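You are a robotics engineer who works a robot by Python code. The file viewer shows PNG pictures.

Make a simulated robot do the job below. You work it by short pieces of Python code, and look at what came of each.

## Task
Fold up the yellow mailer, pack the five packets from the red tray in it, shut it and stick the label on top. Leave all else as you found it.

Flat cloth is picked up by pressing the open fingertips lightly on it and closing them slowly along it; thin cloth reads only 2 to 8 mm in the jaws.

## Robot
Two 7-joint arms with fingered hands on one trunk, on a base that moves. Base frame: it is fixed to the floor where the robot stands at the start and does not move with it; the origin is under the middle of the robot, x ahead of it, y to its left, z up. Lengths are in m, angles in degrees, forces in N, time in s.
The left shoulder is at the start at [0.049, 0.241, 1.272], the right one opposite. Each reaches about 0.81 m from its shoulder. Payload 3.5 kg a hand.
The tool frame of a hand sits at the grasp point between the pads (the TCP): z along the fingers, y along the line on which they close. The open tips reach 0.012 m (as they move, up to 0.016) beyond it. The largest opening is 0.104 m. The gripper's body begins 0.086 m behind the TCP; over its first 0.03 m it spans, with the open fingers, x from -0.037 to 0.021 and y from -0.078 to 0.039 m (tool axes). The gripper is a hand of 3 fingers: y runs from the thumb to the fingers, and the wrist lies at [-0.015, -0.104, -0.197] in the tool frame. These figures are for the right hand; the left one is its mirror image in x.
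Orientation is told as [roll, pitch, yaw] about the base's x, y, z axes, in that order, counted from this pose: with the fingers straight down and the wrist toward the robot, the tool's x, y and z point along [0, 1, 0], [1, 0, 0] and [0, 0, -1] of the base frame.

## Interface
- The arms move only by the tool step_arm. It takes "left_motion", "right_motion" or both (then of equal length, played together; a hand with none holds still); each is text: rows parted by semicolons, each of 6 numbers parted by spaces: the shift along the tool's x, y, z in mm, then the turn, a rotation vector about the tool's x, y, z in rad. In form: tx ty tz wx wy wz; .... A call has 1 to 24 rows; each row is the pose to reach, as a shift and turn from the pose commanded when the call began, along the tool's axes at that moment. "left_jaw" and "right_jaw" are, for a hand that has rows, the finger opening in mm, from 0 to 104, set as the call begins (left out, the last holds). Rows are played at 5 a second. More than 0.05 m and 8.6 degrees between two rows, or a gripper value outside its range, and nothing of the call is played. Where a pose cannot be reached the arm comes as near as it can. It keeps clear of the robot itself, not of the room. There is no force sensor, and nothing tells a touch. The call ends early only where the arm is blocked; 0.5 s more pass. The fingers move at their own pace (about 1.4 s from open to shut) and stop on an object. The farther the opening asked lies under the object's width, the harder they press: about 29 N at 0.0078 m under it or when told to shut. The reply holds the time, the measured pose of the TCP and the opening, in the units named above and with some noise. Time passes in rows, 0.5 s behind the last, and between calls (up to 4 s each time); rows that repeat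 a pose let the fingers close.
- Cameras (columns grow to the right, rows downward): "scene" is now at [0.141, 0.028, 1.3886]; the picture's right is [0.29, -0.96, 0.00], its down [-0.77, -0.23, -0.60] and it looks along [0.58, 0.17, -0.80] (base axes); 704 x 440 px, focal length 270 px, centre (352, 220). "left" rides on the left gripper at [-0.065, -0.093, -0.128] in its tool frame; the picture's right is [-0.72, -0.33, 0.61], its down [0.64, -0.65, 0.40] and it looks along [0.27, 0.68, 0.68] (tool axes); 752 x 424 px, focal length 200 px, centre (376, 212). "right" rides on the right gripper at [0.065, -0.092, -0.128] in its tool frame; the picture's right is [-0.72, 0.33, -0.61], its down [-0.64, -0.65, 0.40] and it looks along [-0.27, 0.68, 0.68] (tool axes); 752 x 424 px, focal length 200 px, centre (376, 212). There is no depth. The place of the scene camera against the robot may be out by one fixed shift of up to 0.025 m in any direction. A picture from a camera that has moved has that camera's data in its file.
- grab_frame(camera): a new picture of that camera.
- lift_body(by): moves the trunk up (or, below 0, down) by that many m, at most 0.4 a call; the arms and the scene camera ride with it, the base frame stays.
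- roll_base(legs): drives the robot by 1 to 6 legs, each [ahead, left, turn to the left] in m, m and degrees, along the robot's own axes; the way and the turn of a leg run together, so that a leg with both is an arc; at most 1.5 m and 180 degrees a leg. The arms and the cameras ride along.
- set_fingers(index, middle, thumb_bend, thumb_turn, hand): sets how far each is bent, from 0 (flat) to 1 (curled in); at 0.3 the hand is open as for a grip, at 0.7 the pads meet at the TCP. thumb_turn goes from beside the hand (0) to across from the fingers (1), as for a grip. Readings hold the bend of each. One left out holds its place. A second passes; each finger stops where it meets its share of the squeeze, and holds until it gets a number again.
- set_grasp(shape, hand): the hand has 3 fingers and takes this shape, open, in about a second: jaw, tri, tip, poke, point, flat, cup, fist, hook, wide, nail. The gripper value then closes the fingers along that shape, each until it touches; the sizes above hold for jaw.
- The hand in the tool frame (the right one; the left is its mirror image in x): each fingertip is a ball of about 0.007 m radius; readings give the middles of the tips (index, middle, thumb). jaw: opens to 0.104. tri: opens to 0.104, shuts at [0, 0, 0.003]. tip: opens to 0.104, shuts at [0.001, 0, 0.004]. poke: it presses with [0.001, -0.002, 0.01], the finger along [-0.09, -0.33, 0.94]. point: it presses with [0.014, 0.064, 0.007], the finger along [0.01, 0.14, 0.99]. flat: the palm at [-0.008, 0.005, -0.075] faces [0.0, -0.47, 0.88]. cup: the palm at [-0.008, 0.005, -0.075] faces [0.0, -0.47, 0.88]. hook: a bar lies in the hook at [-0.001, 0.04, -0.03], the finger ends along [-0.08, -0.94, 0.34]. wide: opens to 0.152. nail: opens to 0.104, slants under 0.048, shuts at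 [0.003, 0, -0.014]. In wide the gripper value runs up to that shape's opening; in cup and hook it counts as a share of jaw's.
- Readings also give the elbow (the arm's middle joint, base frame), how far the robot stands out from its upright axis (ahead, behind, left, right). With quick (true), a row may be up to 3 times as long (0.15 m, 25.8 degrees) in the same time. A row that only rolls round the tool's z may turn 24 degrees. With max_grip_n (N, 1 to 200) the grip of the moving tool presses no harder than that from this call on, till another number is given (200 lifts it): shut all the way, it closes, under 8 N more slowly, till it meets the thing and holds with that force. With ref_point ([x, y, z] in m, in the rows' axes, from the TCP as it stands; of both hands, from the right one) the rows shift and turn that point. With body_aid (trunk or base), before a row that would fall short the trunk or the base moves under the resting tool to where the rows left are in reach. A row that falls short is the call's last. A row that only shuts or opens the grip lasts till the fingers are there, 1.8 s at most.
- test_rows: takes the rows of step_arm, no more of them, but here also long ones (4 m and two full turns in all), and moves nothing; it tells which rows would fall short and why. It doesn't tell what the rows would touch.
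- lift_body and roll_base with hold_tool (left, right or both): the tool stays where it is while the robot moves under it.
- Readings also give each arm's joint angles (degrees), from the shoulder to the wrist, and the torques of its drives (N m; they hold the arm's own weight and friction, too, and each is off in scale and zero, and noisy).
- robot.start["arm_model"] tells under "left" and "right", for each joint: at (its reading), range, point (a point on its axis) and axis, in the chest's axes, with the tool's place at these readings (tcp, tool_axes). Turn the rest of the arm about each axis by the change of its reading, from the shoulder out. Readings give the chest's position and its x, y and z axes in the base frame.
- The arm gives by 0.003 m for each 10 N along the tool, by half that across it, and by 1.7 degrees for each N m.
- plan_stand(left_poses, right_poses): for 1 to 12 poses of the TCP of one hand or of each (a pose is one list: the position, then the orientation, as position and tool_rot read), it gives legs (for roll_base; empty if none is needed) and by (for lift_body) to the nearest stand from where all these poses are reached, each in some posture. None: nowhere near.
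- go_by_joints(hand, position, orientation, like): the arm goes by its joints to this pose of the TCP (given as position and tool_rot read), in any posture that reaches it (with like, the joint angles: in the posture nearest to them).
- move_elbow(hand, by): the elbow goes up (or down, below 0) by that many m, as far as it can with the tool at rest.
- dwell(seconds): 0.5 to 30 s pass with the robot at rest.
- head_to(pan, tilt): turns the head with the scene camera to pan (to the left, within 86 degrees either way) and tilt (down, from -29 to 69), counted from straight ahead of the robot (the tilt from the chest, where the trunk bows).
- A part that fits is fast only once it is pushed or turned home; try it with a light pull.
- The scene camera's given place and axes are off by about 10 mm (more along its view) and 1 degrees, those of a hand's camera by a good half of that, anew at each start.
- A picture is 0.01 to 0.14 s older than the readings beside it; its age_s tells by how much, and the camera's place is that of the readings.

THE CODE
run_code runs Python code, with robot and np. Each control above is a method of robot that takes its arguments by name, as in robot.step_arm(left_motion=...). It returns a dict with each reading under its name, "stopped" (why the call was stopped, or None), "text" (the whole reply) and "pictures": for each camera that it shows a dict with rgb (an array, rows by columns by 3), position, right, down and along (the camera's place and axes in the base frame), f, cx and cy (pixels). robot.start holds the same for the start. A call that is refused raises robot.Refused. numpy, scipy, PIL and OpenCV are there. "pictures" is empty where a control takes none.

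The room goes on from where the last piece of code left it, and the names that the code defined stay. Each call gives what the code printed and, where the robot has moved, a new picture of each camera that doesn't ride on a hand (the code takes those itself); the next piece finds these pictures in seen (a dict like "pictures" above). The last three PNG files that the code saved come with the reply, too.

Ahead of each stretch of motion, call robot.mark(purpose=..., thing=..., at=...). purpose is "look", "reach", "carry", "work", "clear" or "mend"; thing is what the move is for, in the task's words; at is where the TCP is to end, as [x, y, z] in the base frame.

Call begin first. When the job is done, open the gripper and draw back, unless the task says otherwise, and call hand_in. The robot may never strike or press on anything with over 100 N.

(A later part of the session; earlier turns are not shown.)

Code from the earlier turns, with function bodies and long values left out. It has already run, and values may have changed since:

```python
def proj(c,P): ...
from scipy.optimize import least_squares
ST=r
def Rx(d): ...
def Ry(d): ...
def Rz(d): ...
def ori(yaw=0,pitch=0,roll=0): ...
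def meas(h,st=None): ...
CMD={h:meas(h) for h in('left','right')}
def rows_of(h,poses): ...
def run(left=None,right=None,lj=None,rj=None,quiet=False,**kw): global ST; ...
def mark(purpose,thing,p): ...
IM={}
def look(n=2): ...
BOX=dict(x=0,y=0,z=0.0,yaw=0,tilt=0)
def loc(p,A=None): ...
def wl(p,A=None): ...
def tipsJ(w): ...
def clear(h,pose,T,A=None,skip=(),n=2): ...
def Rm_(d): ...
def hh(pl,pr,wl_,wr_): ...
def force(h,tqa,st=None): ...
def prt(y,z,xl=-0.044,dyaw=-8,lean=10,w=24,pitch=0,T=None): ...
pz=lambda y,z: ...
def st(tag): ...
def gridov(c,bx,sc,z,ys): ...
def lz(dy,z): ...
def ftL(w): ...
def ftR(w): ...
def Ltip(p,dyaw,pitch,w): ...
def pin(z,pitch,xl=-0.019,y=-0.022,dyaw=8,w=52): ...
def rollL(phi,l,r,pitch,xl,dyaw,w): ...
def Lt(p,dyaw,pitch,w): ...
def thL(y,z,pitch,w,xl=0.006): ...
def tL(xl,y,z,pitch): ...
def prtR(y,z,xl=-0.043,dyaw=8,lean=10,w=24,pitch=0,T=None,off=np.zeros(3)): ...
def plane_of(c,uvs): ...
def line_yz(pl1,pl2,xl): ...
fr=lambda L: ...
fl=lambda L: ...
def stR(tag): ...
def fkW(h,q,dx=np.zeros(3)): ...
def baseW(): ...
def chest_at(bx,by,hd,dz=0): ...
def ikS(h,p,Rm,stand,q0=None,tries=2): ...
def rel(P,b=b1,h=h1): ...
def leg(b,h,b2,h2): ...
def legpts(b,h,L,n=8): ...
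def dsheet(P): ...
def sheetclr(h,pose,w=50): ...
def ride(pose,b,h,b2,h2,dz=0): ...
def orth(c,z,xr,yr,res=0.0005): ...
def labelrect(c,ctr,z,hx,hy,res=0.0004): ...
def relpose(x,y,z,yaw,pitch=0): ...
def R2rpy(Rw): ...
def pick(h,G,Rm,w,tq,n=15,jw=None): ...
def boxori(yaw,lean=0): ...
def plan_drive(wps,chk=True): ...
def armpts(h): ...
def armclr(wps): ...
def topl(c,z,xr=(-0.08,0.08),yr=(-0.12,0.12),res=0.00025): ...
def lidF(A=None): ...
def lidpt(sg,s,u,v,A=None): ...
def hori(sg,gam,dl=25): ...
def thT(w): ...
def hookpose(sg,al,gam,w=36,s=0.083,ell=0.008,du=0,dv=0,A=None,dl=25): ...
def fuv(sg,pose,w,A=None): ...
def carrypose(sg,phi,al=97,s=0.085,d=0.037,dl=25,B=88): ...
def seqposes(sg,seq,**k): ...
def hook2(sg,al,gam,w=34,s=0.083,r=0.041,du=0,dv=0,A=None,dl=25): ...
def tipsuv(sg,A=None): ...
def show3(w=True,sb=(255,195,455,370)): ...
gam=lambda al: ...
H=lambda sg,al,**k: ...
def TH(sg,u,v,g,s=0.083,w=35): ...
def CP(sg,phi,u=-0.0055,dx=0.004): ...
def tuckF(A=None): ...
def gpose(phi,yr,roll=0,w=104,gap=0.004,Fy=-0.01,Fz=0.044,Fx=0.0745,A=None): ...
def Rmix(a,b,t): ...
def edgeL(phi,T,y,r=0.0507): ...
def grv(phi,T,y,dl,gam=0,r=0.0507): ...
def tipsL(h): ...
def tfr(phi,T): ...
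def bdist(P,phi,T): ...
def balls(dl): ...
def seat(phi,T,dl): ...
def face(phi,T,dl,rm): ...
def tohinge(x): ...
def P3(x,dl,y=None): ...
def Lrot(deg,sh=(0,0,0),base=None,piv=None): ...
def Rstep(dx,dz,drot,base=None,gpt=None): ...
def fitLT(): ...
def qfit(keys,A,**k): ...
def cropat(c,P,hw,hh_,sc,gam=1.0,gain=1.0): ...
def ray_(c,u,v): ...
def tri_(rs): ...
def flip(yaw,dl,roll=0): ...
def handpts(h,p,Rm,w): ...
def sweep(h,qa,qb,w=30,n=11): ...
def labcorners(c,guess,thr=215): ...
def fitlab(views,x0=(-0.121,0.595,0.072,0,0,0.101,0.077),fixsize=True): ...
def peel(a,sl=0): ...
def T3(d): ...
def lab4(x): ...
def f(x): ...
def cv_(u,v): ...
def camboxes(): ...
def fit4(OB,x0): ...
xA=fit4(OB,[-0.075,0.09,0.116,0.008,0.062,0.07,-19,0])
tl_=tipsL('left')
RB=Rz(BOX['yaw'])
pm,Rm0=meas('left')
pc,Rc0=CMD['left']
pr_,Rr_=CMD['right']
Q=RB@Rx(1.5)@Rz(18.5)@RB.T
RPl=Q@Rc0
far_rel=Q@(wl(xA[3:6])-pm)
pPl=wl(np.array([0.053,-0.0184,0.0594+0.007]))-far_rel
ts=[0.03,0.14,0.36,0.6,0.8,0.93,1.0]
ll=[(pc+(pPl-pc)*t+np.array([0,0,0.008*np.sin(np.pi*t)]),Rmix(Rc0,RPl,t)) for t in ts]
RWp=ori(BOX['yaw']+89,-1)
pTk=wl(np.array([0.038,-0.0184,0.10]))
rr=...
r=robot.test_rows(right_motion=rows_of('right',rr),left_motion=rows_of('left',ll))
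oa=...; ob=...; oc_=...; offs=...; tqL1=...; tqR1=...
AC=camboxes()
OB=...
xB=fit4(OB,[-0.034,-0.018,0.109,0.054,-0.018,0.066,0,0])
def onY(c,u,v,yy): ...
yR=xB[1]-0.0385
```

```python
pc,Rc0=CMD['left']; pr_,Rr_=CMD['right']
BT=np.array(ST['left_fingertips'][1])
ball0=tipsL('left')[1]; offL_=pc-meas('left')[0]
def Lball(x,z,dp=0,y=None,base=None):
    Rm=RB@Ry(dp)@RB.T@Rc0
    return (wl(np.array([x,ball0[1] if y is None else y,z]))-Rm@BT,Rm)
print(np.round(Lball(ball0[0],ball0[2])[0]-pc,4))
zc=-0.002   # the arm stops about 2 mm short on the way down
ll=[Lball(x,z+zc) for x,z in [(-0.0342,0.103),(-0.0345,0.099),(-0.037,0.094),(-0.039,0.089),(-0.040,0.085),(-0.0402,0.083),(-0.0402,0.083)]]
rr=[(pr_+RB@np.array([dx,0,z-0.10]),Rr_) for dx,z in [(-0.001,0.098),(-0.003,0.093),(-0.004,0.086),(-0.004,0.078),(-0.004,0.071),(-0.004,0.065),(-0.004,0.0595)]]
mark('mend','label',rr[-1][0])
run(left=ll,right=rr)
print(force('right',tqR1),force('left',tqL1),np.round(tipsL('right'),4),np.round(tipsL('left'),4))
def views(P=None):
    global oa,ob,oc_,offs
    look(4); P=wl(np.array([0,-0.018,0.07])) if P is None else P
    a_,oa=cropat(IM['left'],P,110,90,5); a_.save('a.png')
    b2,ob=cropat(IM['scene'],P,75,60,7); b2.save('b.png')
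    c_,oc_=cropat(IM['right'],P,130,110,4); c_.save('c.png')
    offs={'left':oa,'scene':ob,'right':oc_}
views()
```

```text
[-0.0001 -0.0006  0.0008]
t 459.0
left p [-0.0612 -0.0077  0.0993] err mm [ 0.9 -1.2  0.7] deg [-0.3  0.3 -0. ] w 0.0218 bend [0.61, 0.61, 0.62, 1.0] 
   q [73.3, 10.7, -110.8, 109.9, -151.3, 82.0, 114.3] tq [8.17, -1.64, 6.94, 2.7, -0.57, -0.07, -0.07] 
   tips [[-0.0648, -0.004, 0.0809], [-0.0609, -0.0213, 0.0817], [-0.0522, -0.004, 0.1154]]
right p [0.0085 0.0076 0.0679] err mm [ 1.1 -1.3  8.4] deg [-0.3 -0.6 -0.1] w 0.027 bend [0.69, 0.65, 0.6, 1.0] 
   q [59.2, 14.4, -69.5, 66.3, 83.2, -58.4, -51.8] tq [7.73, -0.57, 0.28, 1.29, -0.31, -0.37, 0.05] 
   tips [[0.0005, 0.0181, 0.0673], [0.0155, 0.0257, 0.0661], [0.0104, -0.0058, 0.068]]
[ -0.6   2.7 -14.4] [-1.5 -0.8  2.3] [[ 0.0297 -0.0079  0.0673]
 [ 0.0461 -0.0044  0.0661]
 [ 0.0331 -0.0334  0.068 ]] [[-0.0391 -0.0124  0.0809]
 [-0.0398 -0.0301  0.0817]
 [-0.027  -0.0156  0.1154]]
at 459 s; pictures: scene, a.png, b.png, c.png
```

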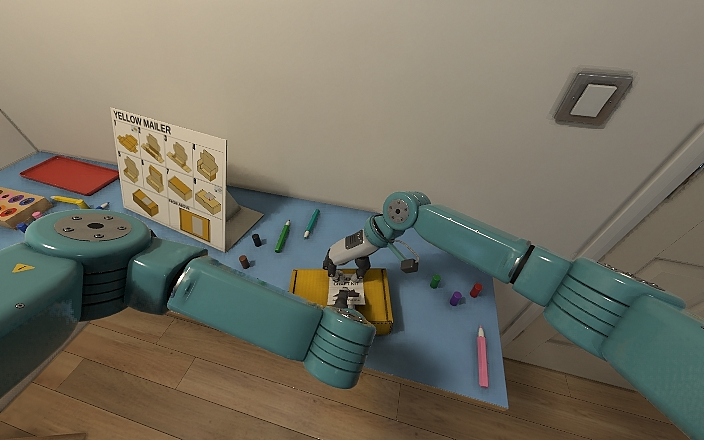

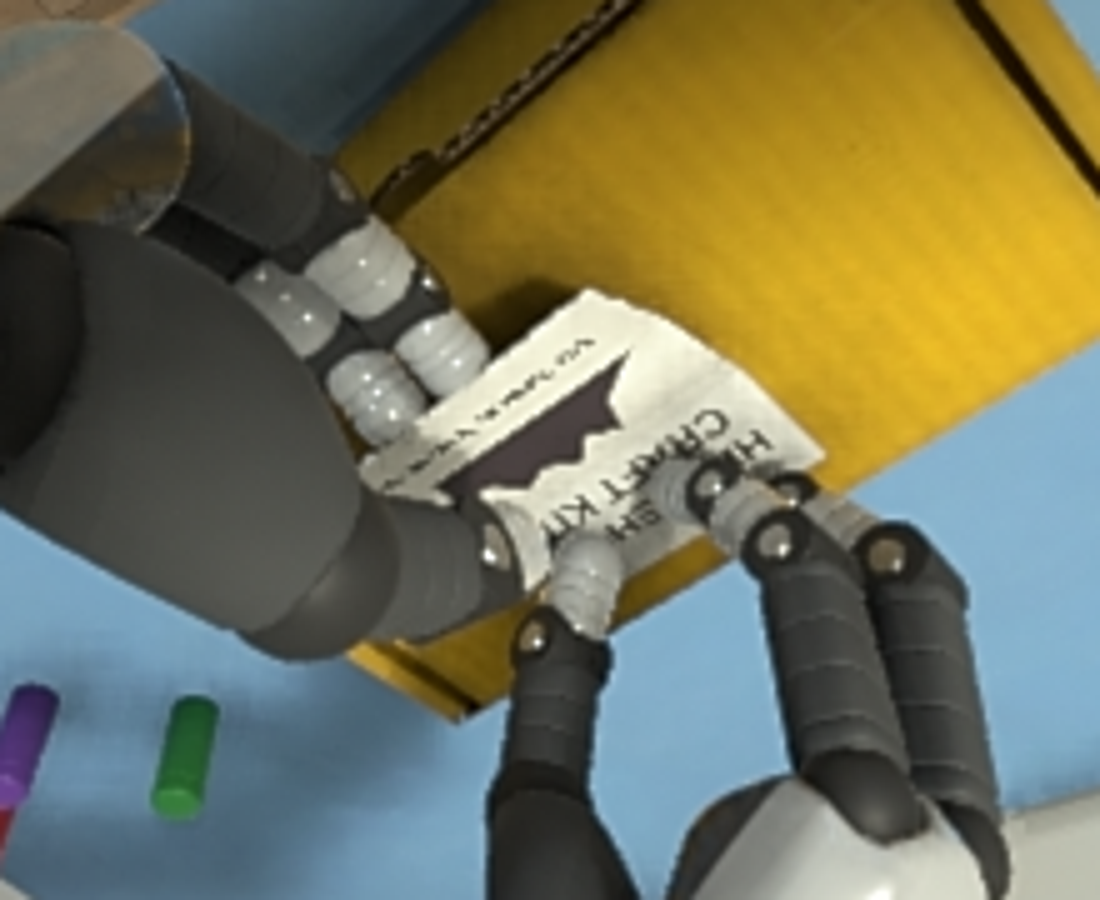

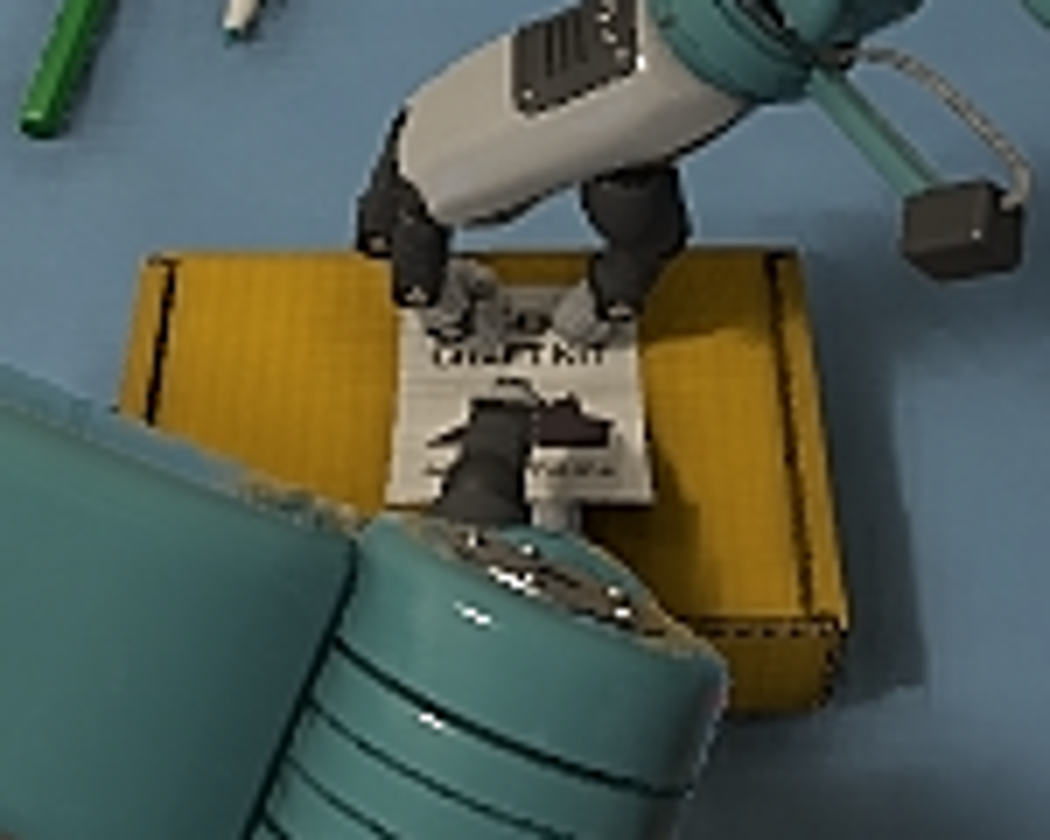

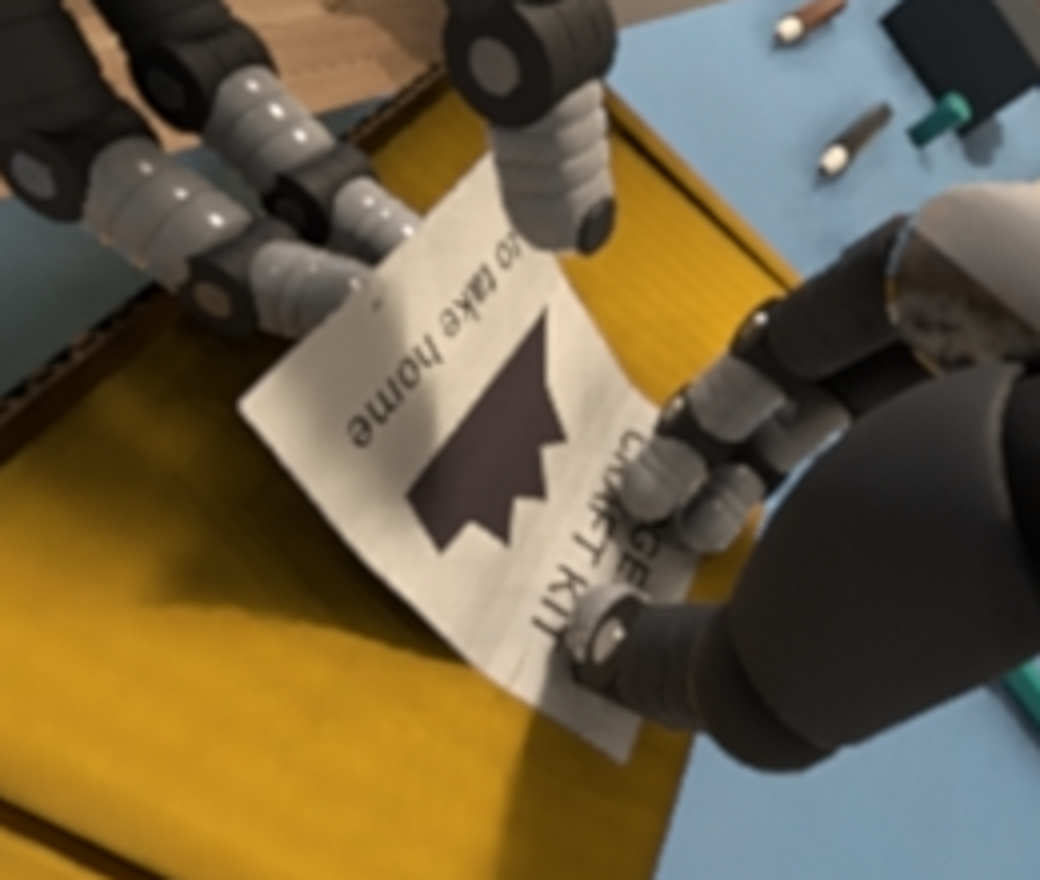

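```python
AC=camboxes()
for nm_,(u,v),yy in [('FR',(238,405),yR),('k1',(370,572),yR),('k2',(500,688),yR),('BR',(625,765),yR),('PIP',(32,172),-0.041),('DIP',(208,298),-0.039),('dot',(376,303),-0.03)]:
    print(nm_,np.round(onY('right',u,v,yy),4))
def onZ(c,u,v,z):
    o,dd=ray_(IM[c],offs[c][0]+u/offs[c][2]-0.5,offs[c][1]+v/offs[c][2]-0.5); return loc(o+dd*(z-o[2])/dd[2],AC[c])
print(np.round(onZ('right',625,765,0.060),4),np.round(onZ('left',827,458,0.060),4))
print(np.round(T3({'left':(592,289),'right':(487,152)})[0],4))
print(ST['right_fingertips'])
```

```text
{'scene': [-0.0252, 0.019, 14.77], 'left': [-0.0287, 0.017, 15.12], 'right': [-0.0302, 0.018, 15.12]}
FR [-0.0388 -0.0549  0.0911]
k1 [-0.0104 -0.0549  0.072 ]
k2 [ 0.0204 -0.0549  0.0627]
BR [ 0.0472 -0.0549  0.065 ]
PIP [-0.0773 -0.041   0.0822]
DIP [-0.0527 -0.039   0.0799]
dot [-0.0353 -0.03    0.0915]
[ 0.0503 -0.053   0.06  ] [0.0507 0.0213 0.06  ]
[-0.0385  0.0186  0.0864]
[[0.0052, 0.012, 0.0007], [-0.0111, 0.0158, 0.0021], [0.0013, -0.0135, -0.0003]]
at 459 s; pictures: none, as the robot has not moved
```

```python
pr_,Rr_=CMD['right']
Rlean=RB@Ry(8)@RB.T@Rr_
print(np.round(RB.T@Rlean[:,2],3))
ll=[Lball(x,z-0.001,dp) for x,z,dp in [(-0.0408,0.0805,2),(-0.042,0.078,7),(-0.043,0.075,12),(-0.0436,0.072,16),(-0.044,0.0695,19),(-0.044,0.0688,20),(-0.044,0.0688,20),(-0.044,0.0688,20),(-0.044,0.0688,20)]]
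yr0=loc(pr_)[1]
rr=[(wl(np.array([x,yr0,z])),Rmix(Rr_,Rlean,t)) for x,z,t in [(0.034,0.072,0),(0.031,0.082,0.2),(0.02,0.087,0.6),(0.008,0.085,0.9),(0.002,0.078,1),(0.001,0.071,1),(0.001,0.065,1),(0.001,0.06,1),(0.001,0.056,1)]]
print([hh(a,b,22,10) for a,b in zip(ll,rr)][3:], clear('left',ll[-1],tipsJ(22),BOX,(),2))
r=robot.test_rows(right_motion=rows_of('right',rr),left_motion=rows_of('left',ll)); print(r['text'])
if 'every row' in r['text'] and hh(ll[-1],rr[-1],22,10)[0]>3:
    mark('mend','label',rr[-1][0])
    run(left=ll,right=rr,rj=10)
    print(force('right',tqR1),force('left',tqL1),np.round(tipsL('right'),4),np.round(tipsL('left'),4))
    views()
```

```text
[-0.139  0.017 -0.99 ]
[(12.3, 'thumb', 'idx'), (7.0, 'thumb', 'idx'), (6.6, 'thumb', 'idx'), (7.9, 'thumb', 'idx'), (8.3, 'thumb', 'idx'), (9.3, 'thumb', 'idx')] [(4.9, 'idx', 'lid'), (6.6, 'mid', 'F')]
every row is in reach
left fingertips at the last pose, as now bent (base frame): [[0.568, 0.053, 0.871], [0.576, 0.039, 0.872], [0.589, 0.063, 0.9]]
right fingertips at the last pose, as now bent (base frame): [[0.599, 0.079, 0.858], [0.61, 0.09, 0.855], [0.615, 0.059, 0.858]]
t 462.0
left p [-0.0593 -0.0052  0.0856] err mm [0.9 0.8 2.3] deg [-0.1  0.   0.2] w 0.0224 bend [0.61, 0.61, 0.62, 1.0] 
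   q [75.5, 12.7, -103.3, 101.9, -125.6, 73.8, 98.9] tq [8.89, -0.46, 6.72, 1.77, -0.2, 0.05, 0.04] 
   tips [[-0.0687, -0.003, 0.0692], [-0.0644, -0.0202, 0.0701], [-0.0456, -0.0002, 0.0975]]
right p [-0.0245  0.0041  0.0697] err mm [-0.   3.7 13.7] deg [ 0.7 -0.5  0.1] w 0.0086 bend [0.66, 0.69, 0.66, 1.0] 
   q [57.7, 14.7, -68.3, 67.8, 86.6, -63.0, -48.9] tq [4.01, 2.18, -1.9, -0.94, -1.74, -0.11, -0.22] 
   tips [[-0.0339, 0.0141, 0.0664], [-0.0165, 0.0174, 0.0648], [-0.023, -0.0086, 0.0668]]
[  0.6   2.  -24.4] [-0.3  1.2  2.1] [[-0.0045 -0.0029  0.0664]
 [ 0.0131 -0.0041  0.0648]
 [ 0.0001 -0.0276  0.0668]] [[-0.0426 -0.0104  0.0692]
 [-0.0429 -0.0281  0.0701]
 [-0.0196 -0.0136  0.0975]]
at 462 s; pictures: scene, a.png, b.png, c.png
```

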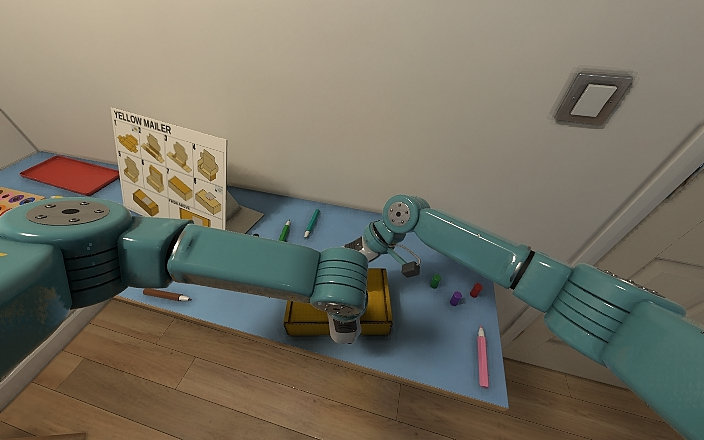

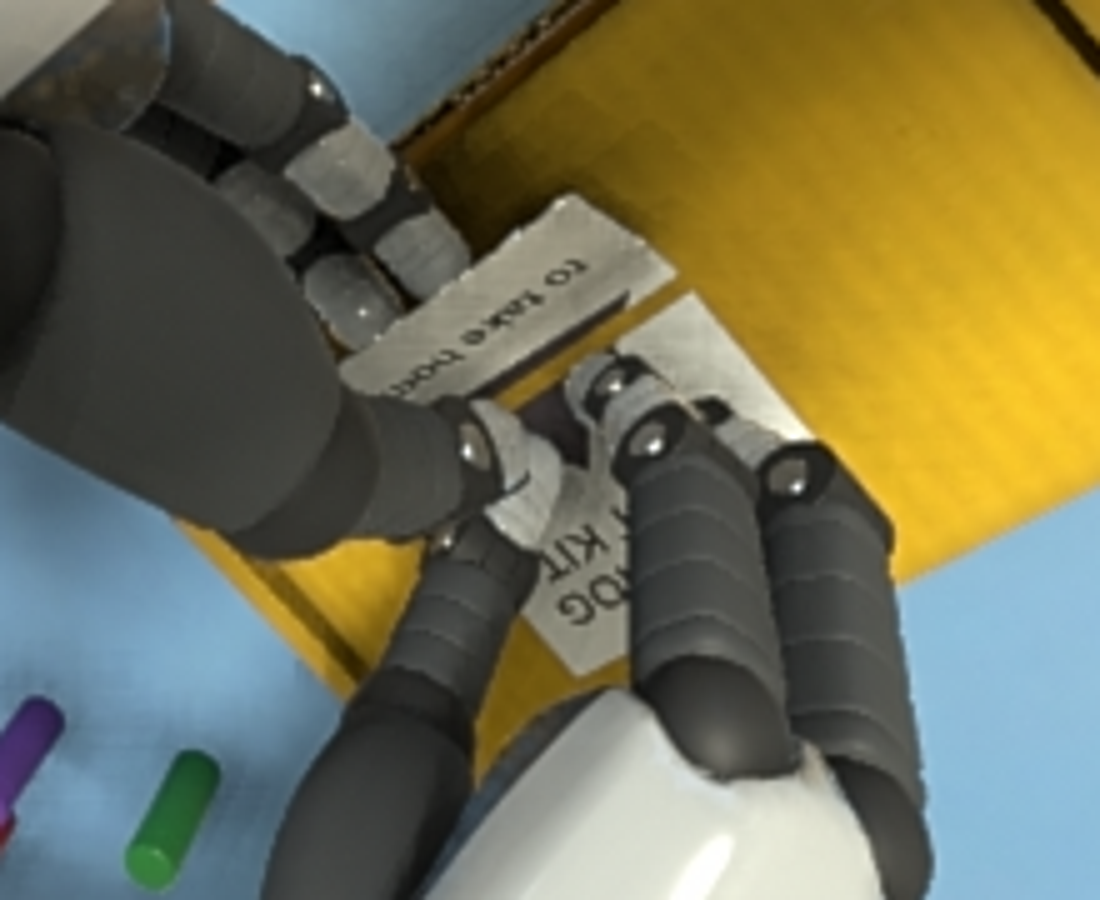

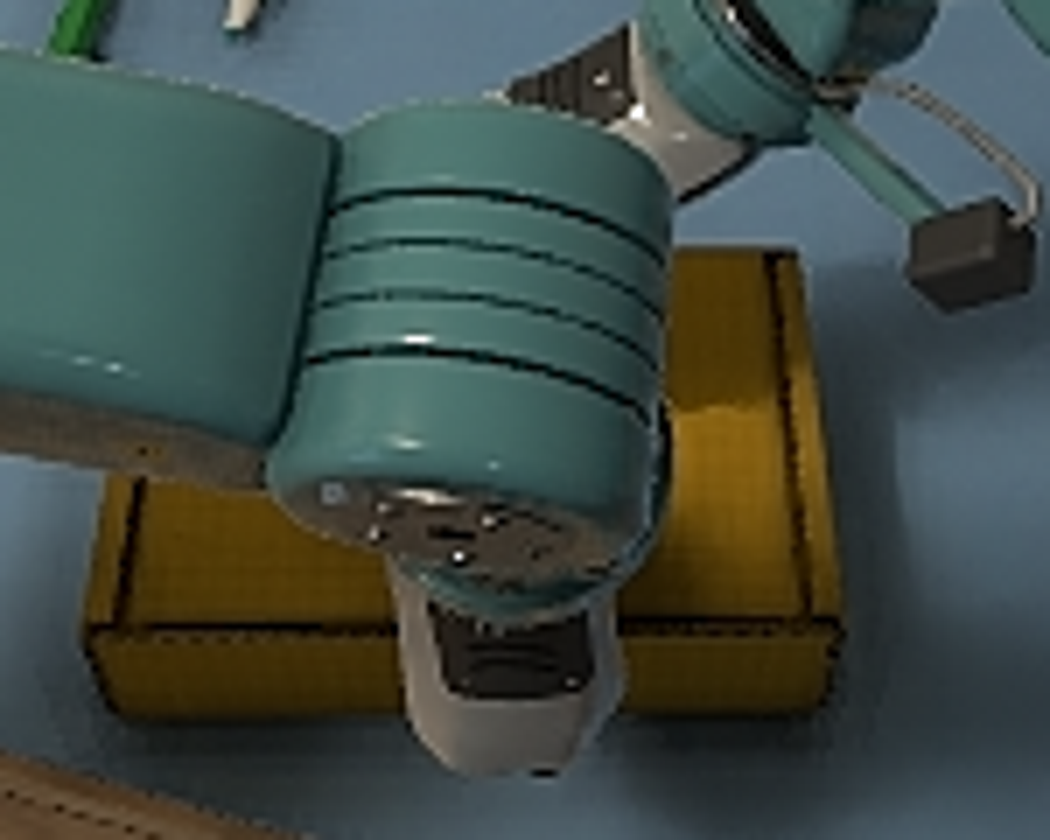

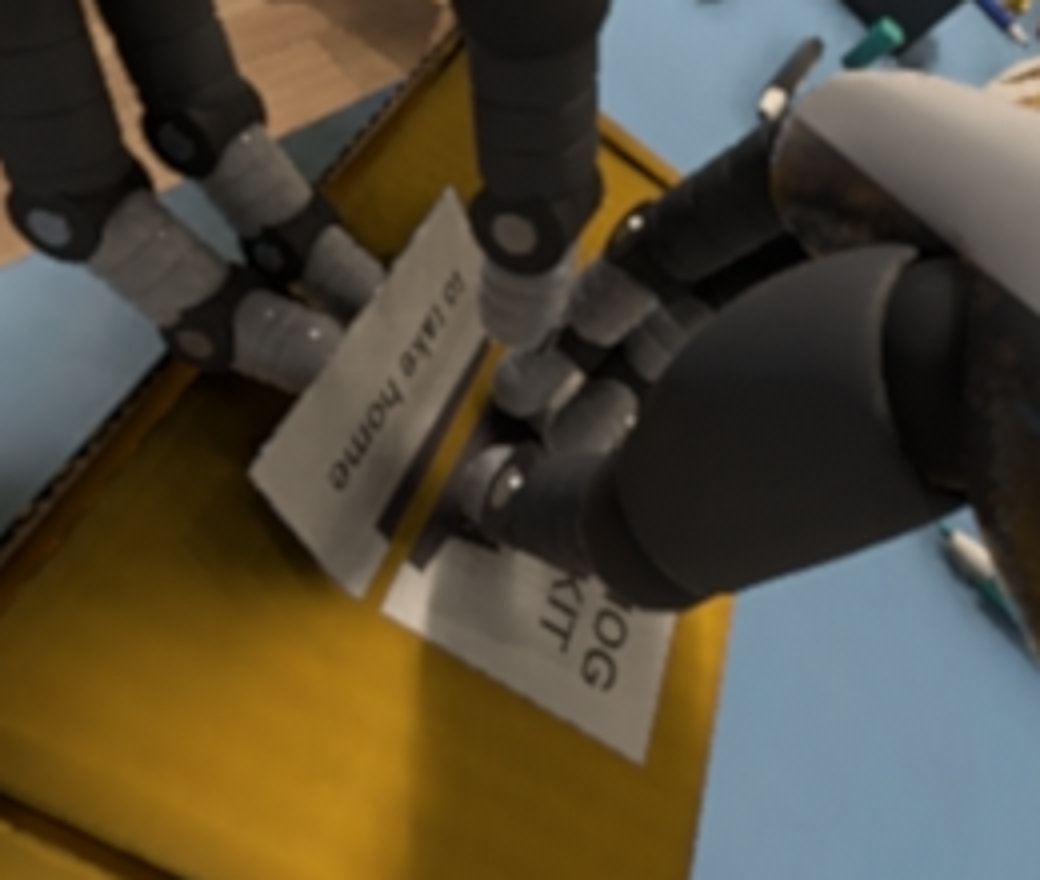

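```python
tqL2=np.array(ST['left_joint torques'])
ll=[Lball(x,z-0.001,dp) for x,z,dp in [(-0.0465,0.0688,21),(-0.049,0.069,22),(-0.052,0.0695,23),(-0.055,0.070,24)]]
mark('clear','label',ll[-1][0])
run(left=ll)
print(force('right',tqR1),force('left',tqL2),np.round(tipsL('right'),4),np.round(tipsL('left'),4))
views()
```

```text
t 463.3
left p [-0.0687 -0.0091  0.0867] err mm [ 1.1 -0.5  2.8] deg [-0.   0.1  0.2] w 0.0224 bend [0.61, 0.61, 0.62, 1.0] 
   q [75.5, 12.6, -101.8, 100.9, -120.6, 74.2, 96.5] tq [8.56, -1.0, 6.75, 1.83, -0.11, 0.03, 0.03] 
   tips [[-0.0791, -0.0072, 0.0709], [-0.0749, -0.0243, 0.0718], [-0.0542, -0.0039, 0.0975]]
[  0.6   3.6 -24.2] [ 0.  -0.9 -0.6] [[-0.0045 -0.0044  0.0656]
 [ 0.0132 -0.0057  0.0641]
 [ 0.0003 -0.0289  0.066 ]] [[-0.0538 -0.0117  0.0709]
 [-0.0541 -0.0294  0.0718]
 [-0.0289 -0.0149  0.0975]]
at 463 s; pictures: scene, a.png, b.png, c.png
```

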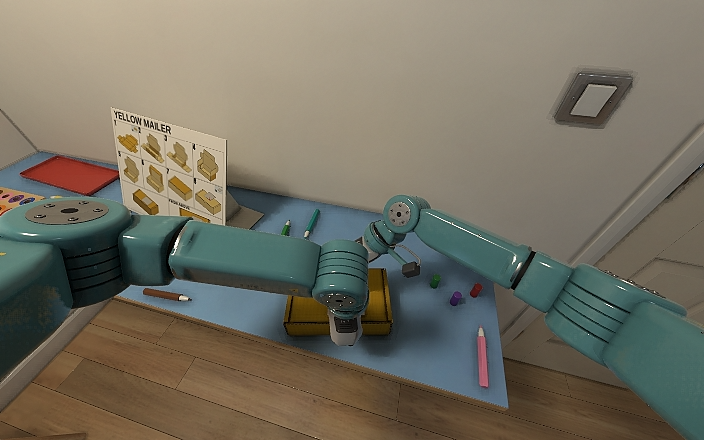

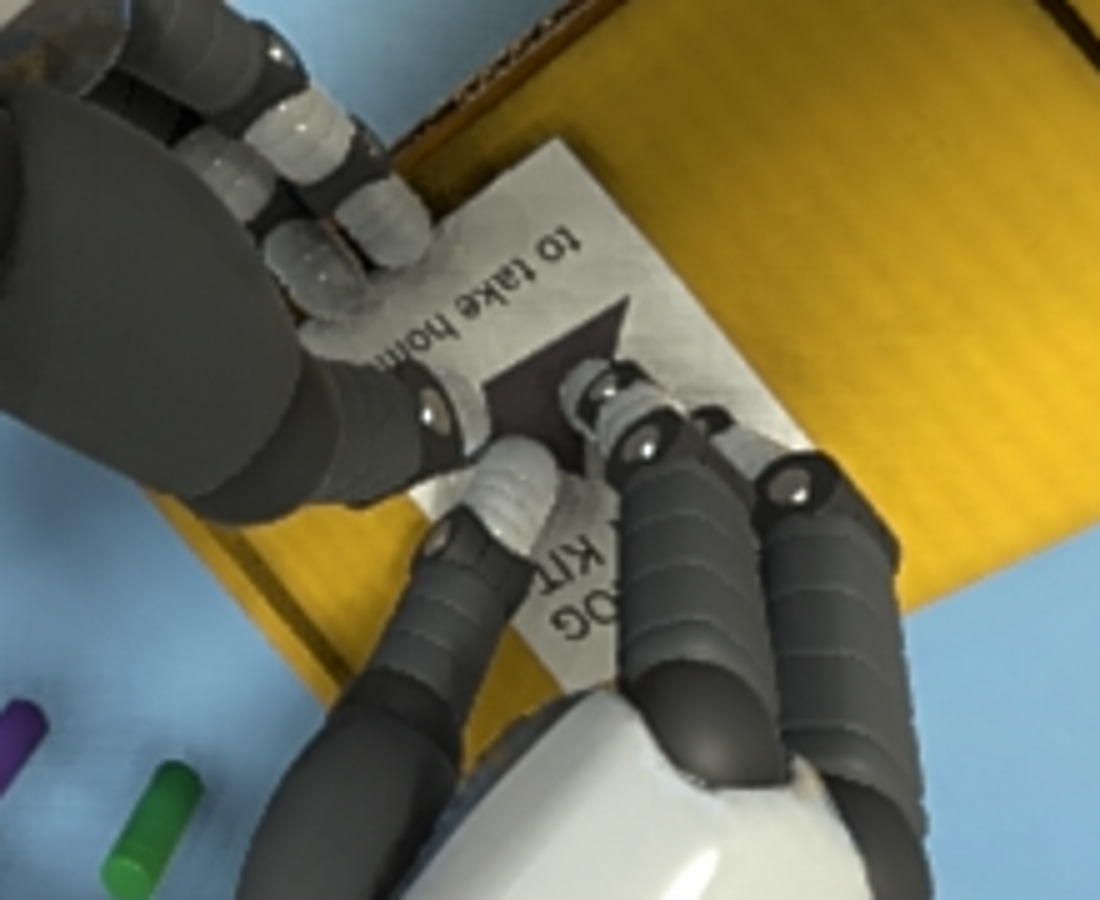

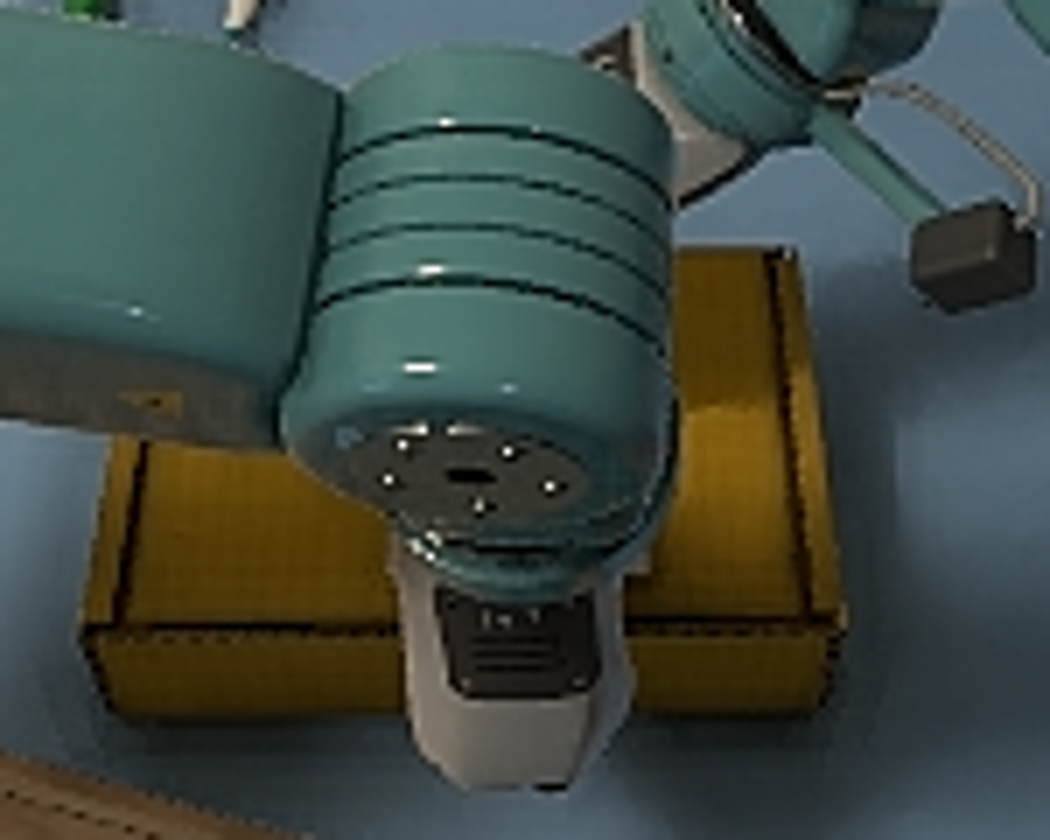

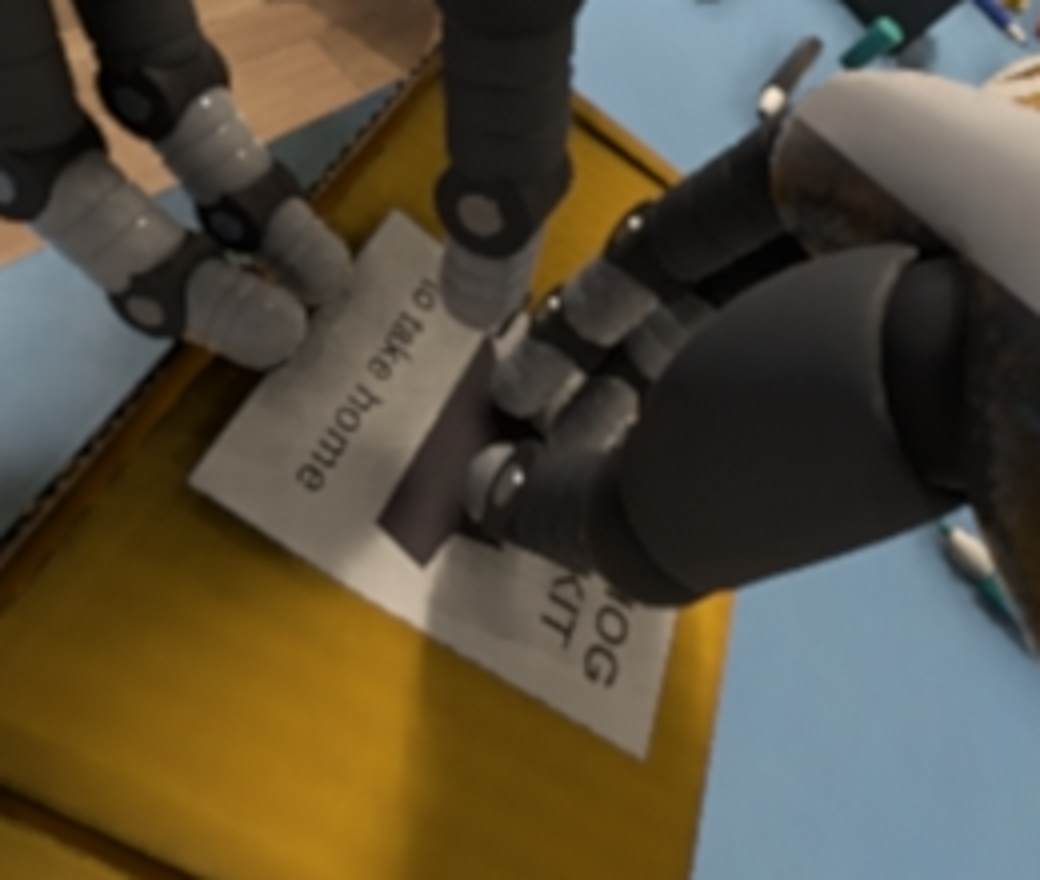

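```python
pc,Rc1=CMD['left']; pr_,Rr1=CMD['right']
ll=[(pc+RB@np.array([dx,dy,dz]),Rz(yw)@RB@Ry(dp)@RB.T@Rc1) for dx,dy,dz,yw,dp in [(-0.005,0,0.005,0,0),(-0.015,0.006,0.016,-1,-1),(-0.026,0.03,0.03,-6,-3),(-0.033,0.066,0.042,-12,-5),(-0.036,0.10,0.052,-17,-7),(-0.038,0.13,0.06,-21,-8),(-0.04,0.155,0.066,-24,-9),(-0.04,0.172,0.07,-26,-10),(-0.04,0.18,0.072,-27,-10)]]
Rflat=RB@Ry(-1.5)@RB.T@Rr_
rr=[(wl(np.array([x,yr0,z])),Rmix(Rr1,Rflat,t)) for x,z,t in [(0.001,0.058,0),(0.001,0.0605,0),(0.000,0.0615,0.1),(-0.005,0.0612,0.3),(-0.013,0.0607,0.55),(-0.022,0.060,0.8),(-0.031,0.0593,1),(-0.037,0.0585,1),(-0.038,0.056,1)]]
print([hh(a,b,22,10)[0] for a,b in zip(ll,rr)])
r=robot.test_rows(right_motion=rows_of('right',rr),left_motion=rows_of('left',ll)); print(r['text'])
if 'every row' in r['text']:
    mark('work','label',rr[-1][0])
    run(left=ll,right=rr)
    print(force('right',tqR1))
    views(); qfit(['x','y','yaw'],BOX); print({k:round(float(BOX[k]),4) for k in ['x','y','yaw']},np.round(tipsL('right'),4))
```

```text
[21.2, 29.0, 38.5, 53.5, 73.8, 96.1, 117.4, 133.2, 141.3]
every row is in reach
left fingertips at the last pose, as now bent (base frame): [[0.431, 0.184, 0.942], [0.433, 0.167, 0.943], [0.452, 0.183, 0.973]]
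right fingertips at the last pose, as now bent (base frame): [[0.565, 0.057, 0.854], [0.58, 0.064, 0.856], [0.582, 0.039, 0.855]]
t 465.6
left p [-0.1536  0.157   0.1581] err mm [1.2 2.  2.2] deg [-0.1  0.   0.1] w 0.0224 bend [0.61, 0.61, 0.62, 1.0] 
   q [87.8, 62.0, -111.3, 139.4, -127.0, 60.9, 60.7] tq [5.9, 0.39, 5.69, 1.65, -0.32, -0.01, 0.04] 
   tips [[-0.1592, 0.1629, 0.1409], [-0.1634, 0.1457, 0.1417], [-0.1405, 0.1555, 0.1714]]
right p [-0.0569 -0.0067  0.0691] err mm [ 5.3  2.9 13.1] deg [ 1.2 -0.8 -0.1] w 0.0108 bend [0.66, 0.6, 0.66, 1.0] 
   q [53.8, 23.5, -72.6, 89.4, 72.9, -53.8, -36.4] tq [0.21, 0.84, -5.34, 0.16, 0.31, -2.7, 0.2] 
   tips [[-0.0656, 0.0035, 0.0648], [-0.0499, 0.0139, 0.0642], [-0.0536, -0.0192, 0.0654]]
[ -8.    0.3 -26.4]
{'x': -0.0492, 'y': 0.0205, 'yaw': 14.245} [[-0.0201 -0.0124  0.0648]
 [-0.0023 -0.0062  0.0642]
 [-0.0141 -0.0374  0.0654]]
at 466 s; pictures: scene, a.png, b.png, c.png
```

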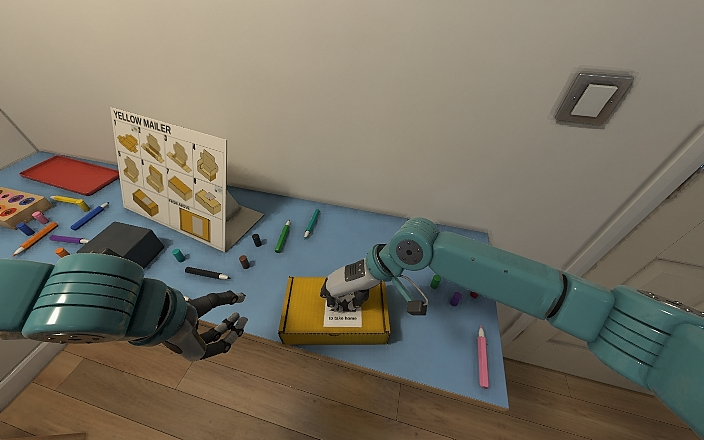

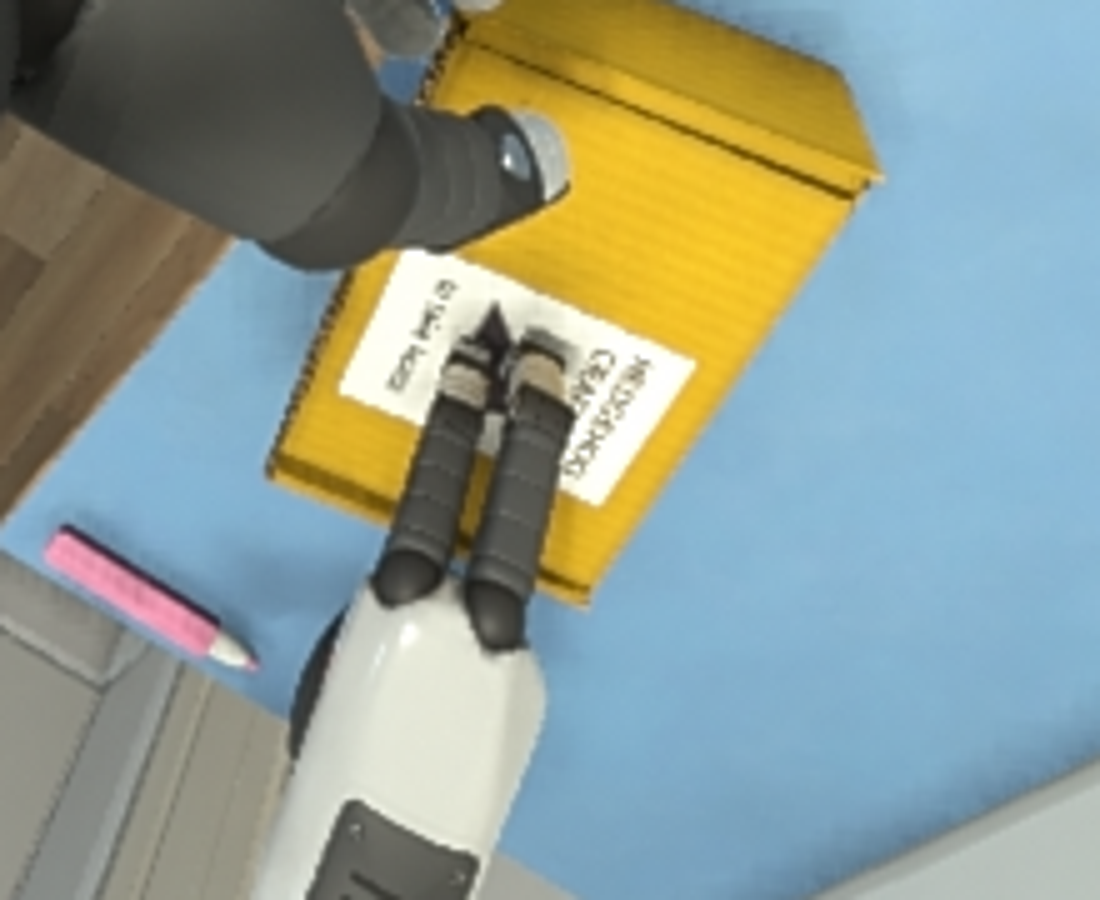

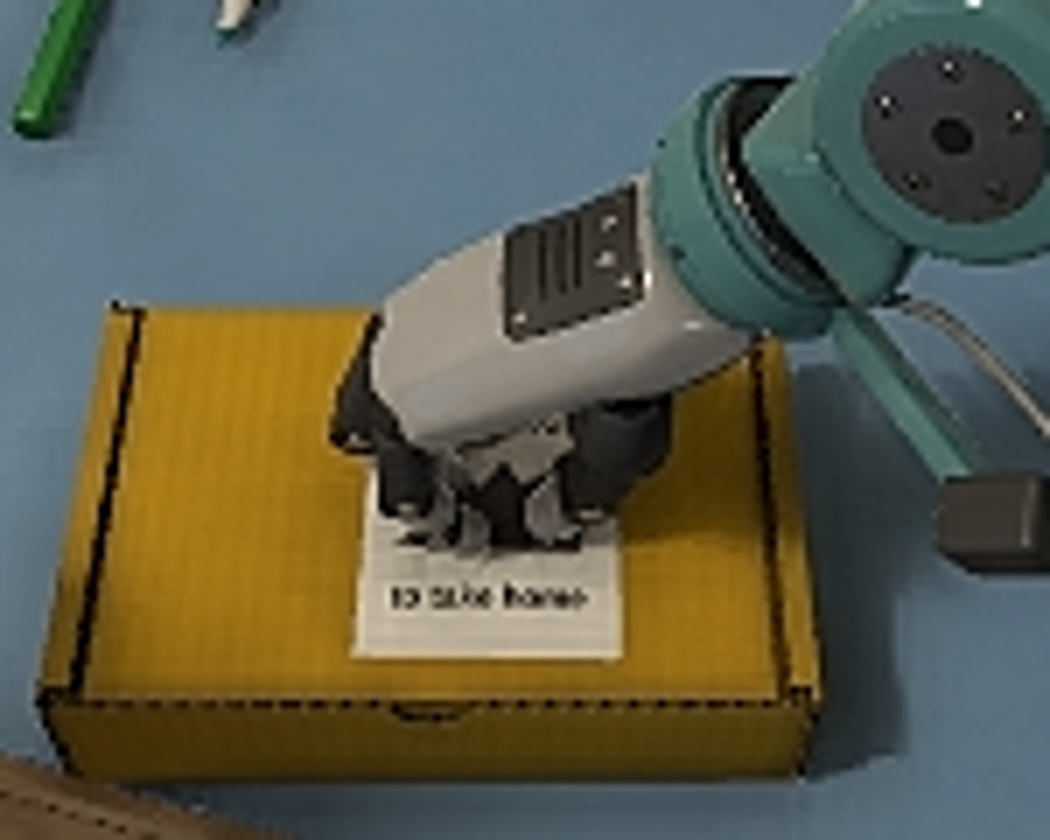

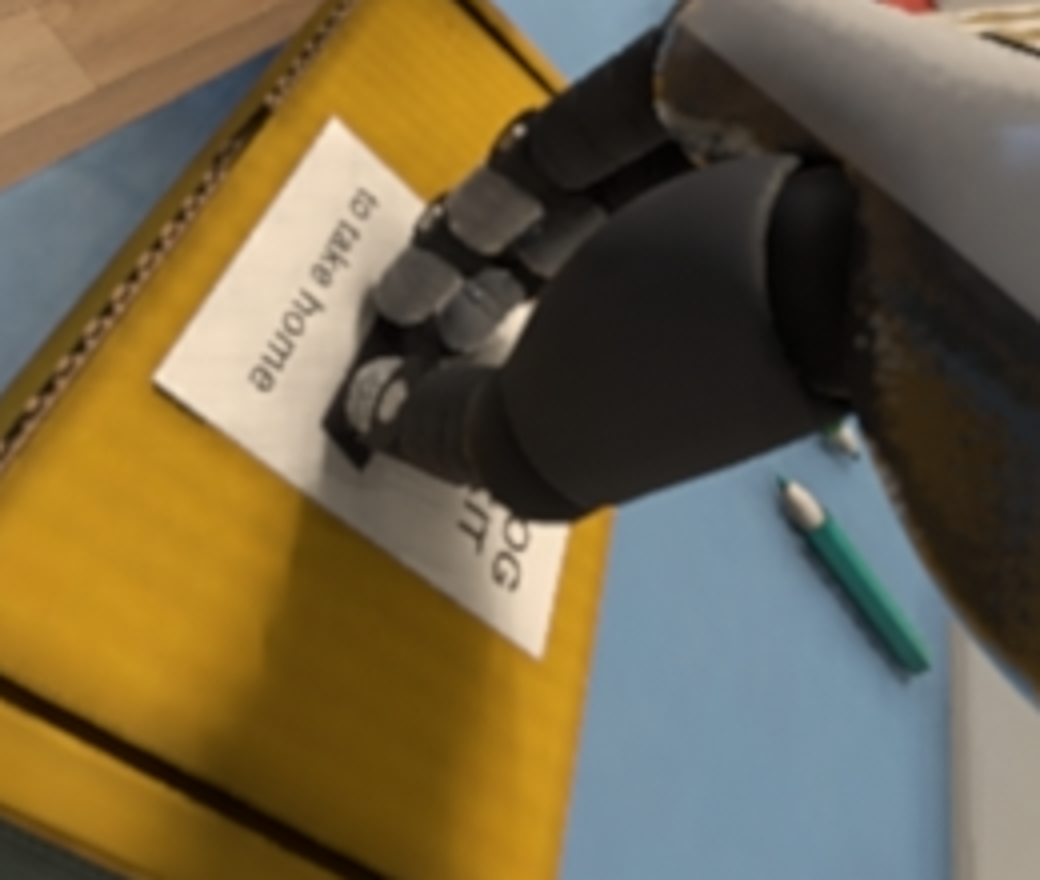

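```python
for x0_ in (-0.049,-0.055,-0.06):
    A=dict(BOX); A['x']=x0_; A['y']=0.014; qfit(['x','y','yaw'],A); qfit(['x','y','yaw'],A,span=0.5); print({k:round(float(A[k]),4) for k in ['x','y','yaw']})
BOX.update(A); RB=Rz(BOX['yaw']); AC=camboxes()
print(np.round(tipsL('right'),4),np.round(loc(CMD['right'][0]),4))
for c,pts_ in [('right',[(152,381),(333,115),(543,660)]),('left',[(338,392),(697,360),(600,507)]),('scene',[(353,657),(622,657)])]:
    print(c,[np.round(onZ(c,u,v,z),4).tolist() for (u,v),z in zip(pts_,[0.0565,0.0565 if c!='left' else 0.06,0.06])])
show3(True,(255,195,455,370))
```

```text
{'x': -0.049, 'y': 0.0205, 'yaw': 14.245}
{'x': -0.049, 'y': 0.0205, 'yaw': 14.245}
{'x': -0.049, 'y': 0.0205, 'yaw': 14.245}
{'scene': [-0.0475, 0.0225, 14.77], 'left': [-0.0525, 0.022, 14.77], 'right': [-0.0495, 0.0205, 14.245]}
[[-0.0203 -0.0124  0.0648]
 [-0.0025 -0.0062  0.0642]
 [-0.0143 -0.0374  0.0654]] [-0.0202 -0.0259  0.056 ]
right [[-0.0525, -0.0545, 0.0565], [-0.0523, 0.0221, 0.0565], [0.045, -0.0555, 0.06]]
left [[-0.0515, -0.054, 0.0565], [0.0484, 0.0219, 0.06], [0.0471, -0.0543, 0.06]]
scene [[-0.0487, 0.0235, 0.0565], [-0.0494, -0.0531, 0.0565]]
at 466 s; pictures: a.png, b.png, c.png
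```

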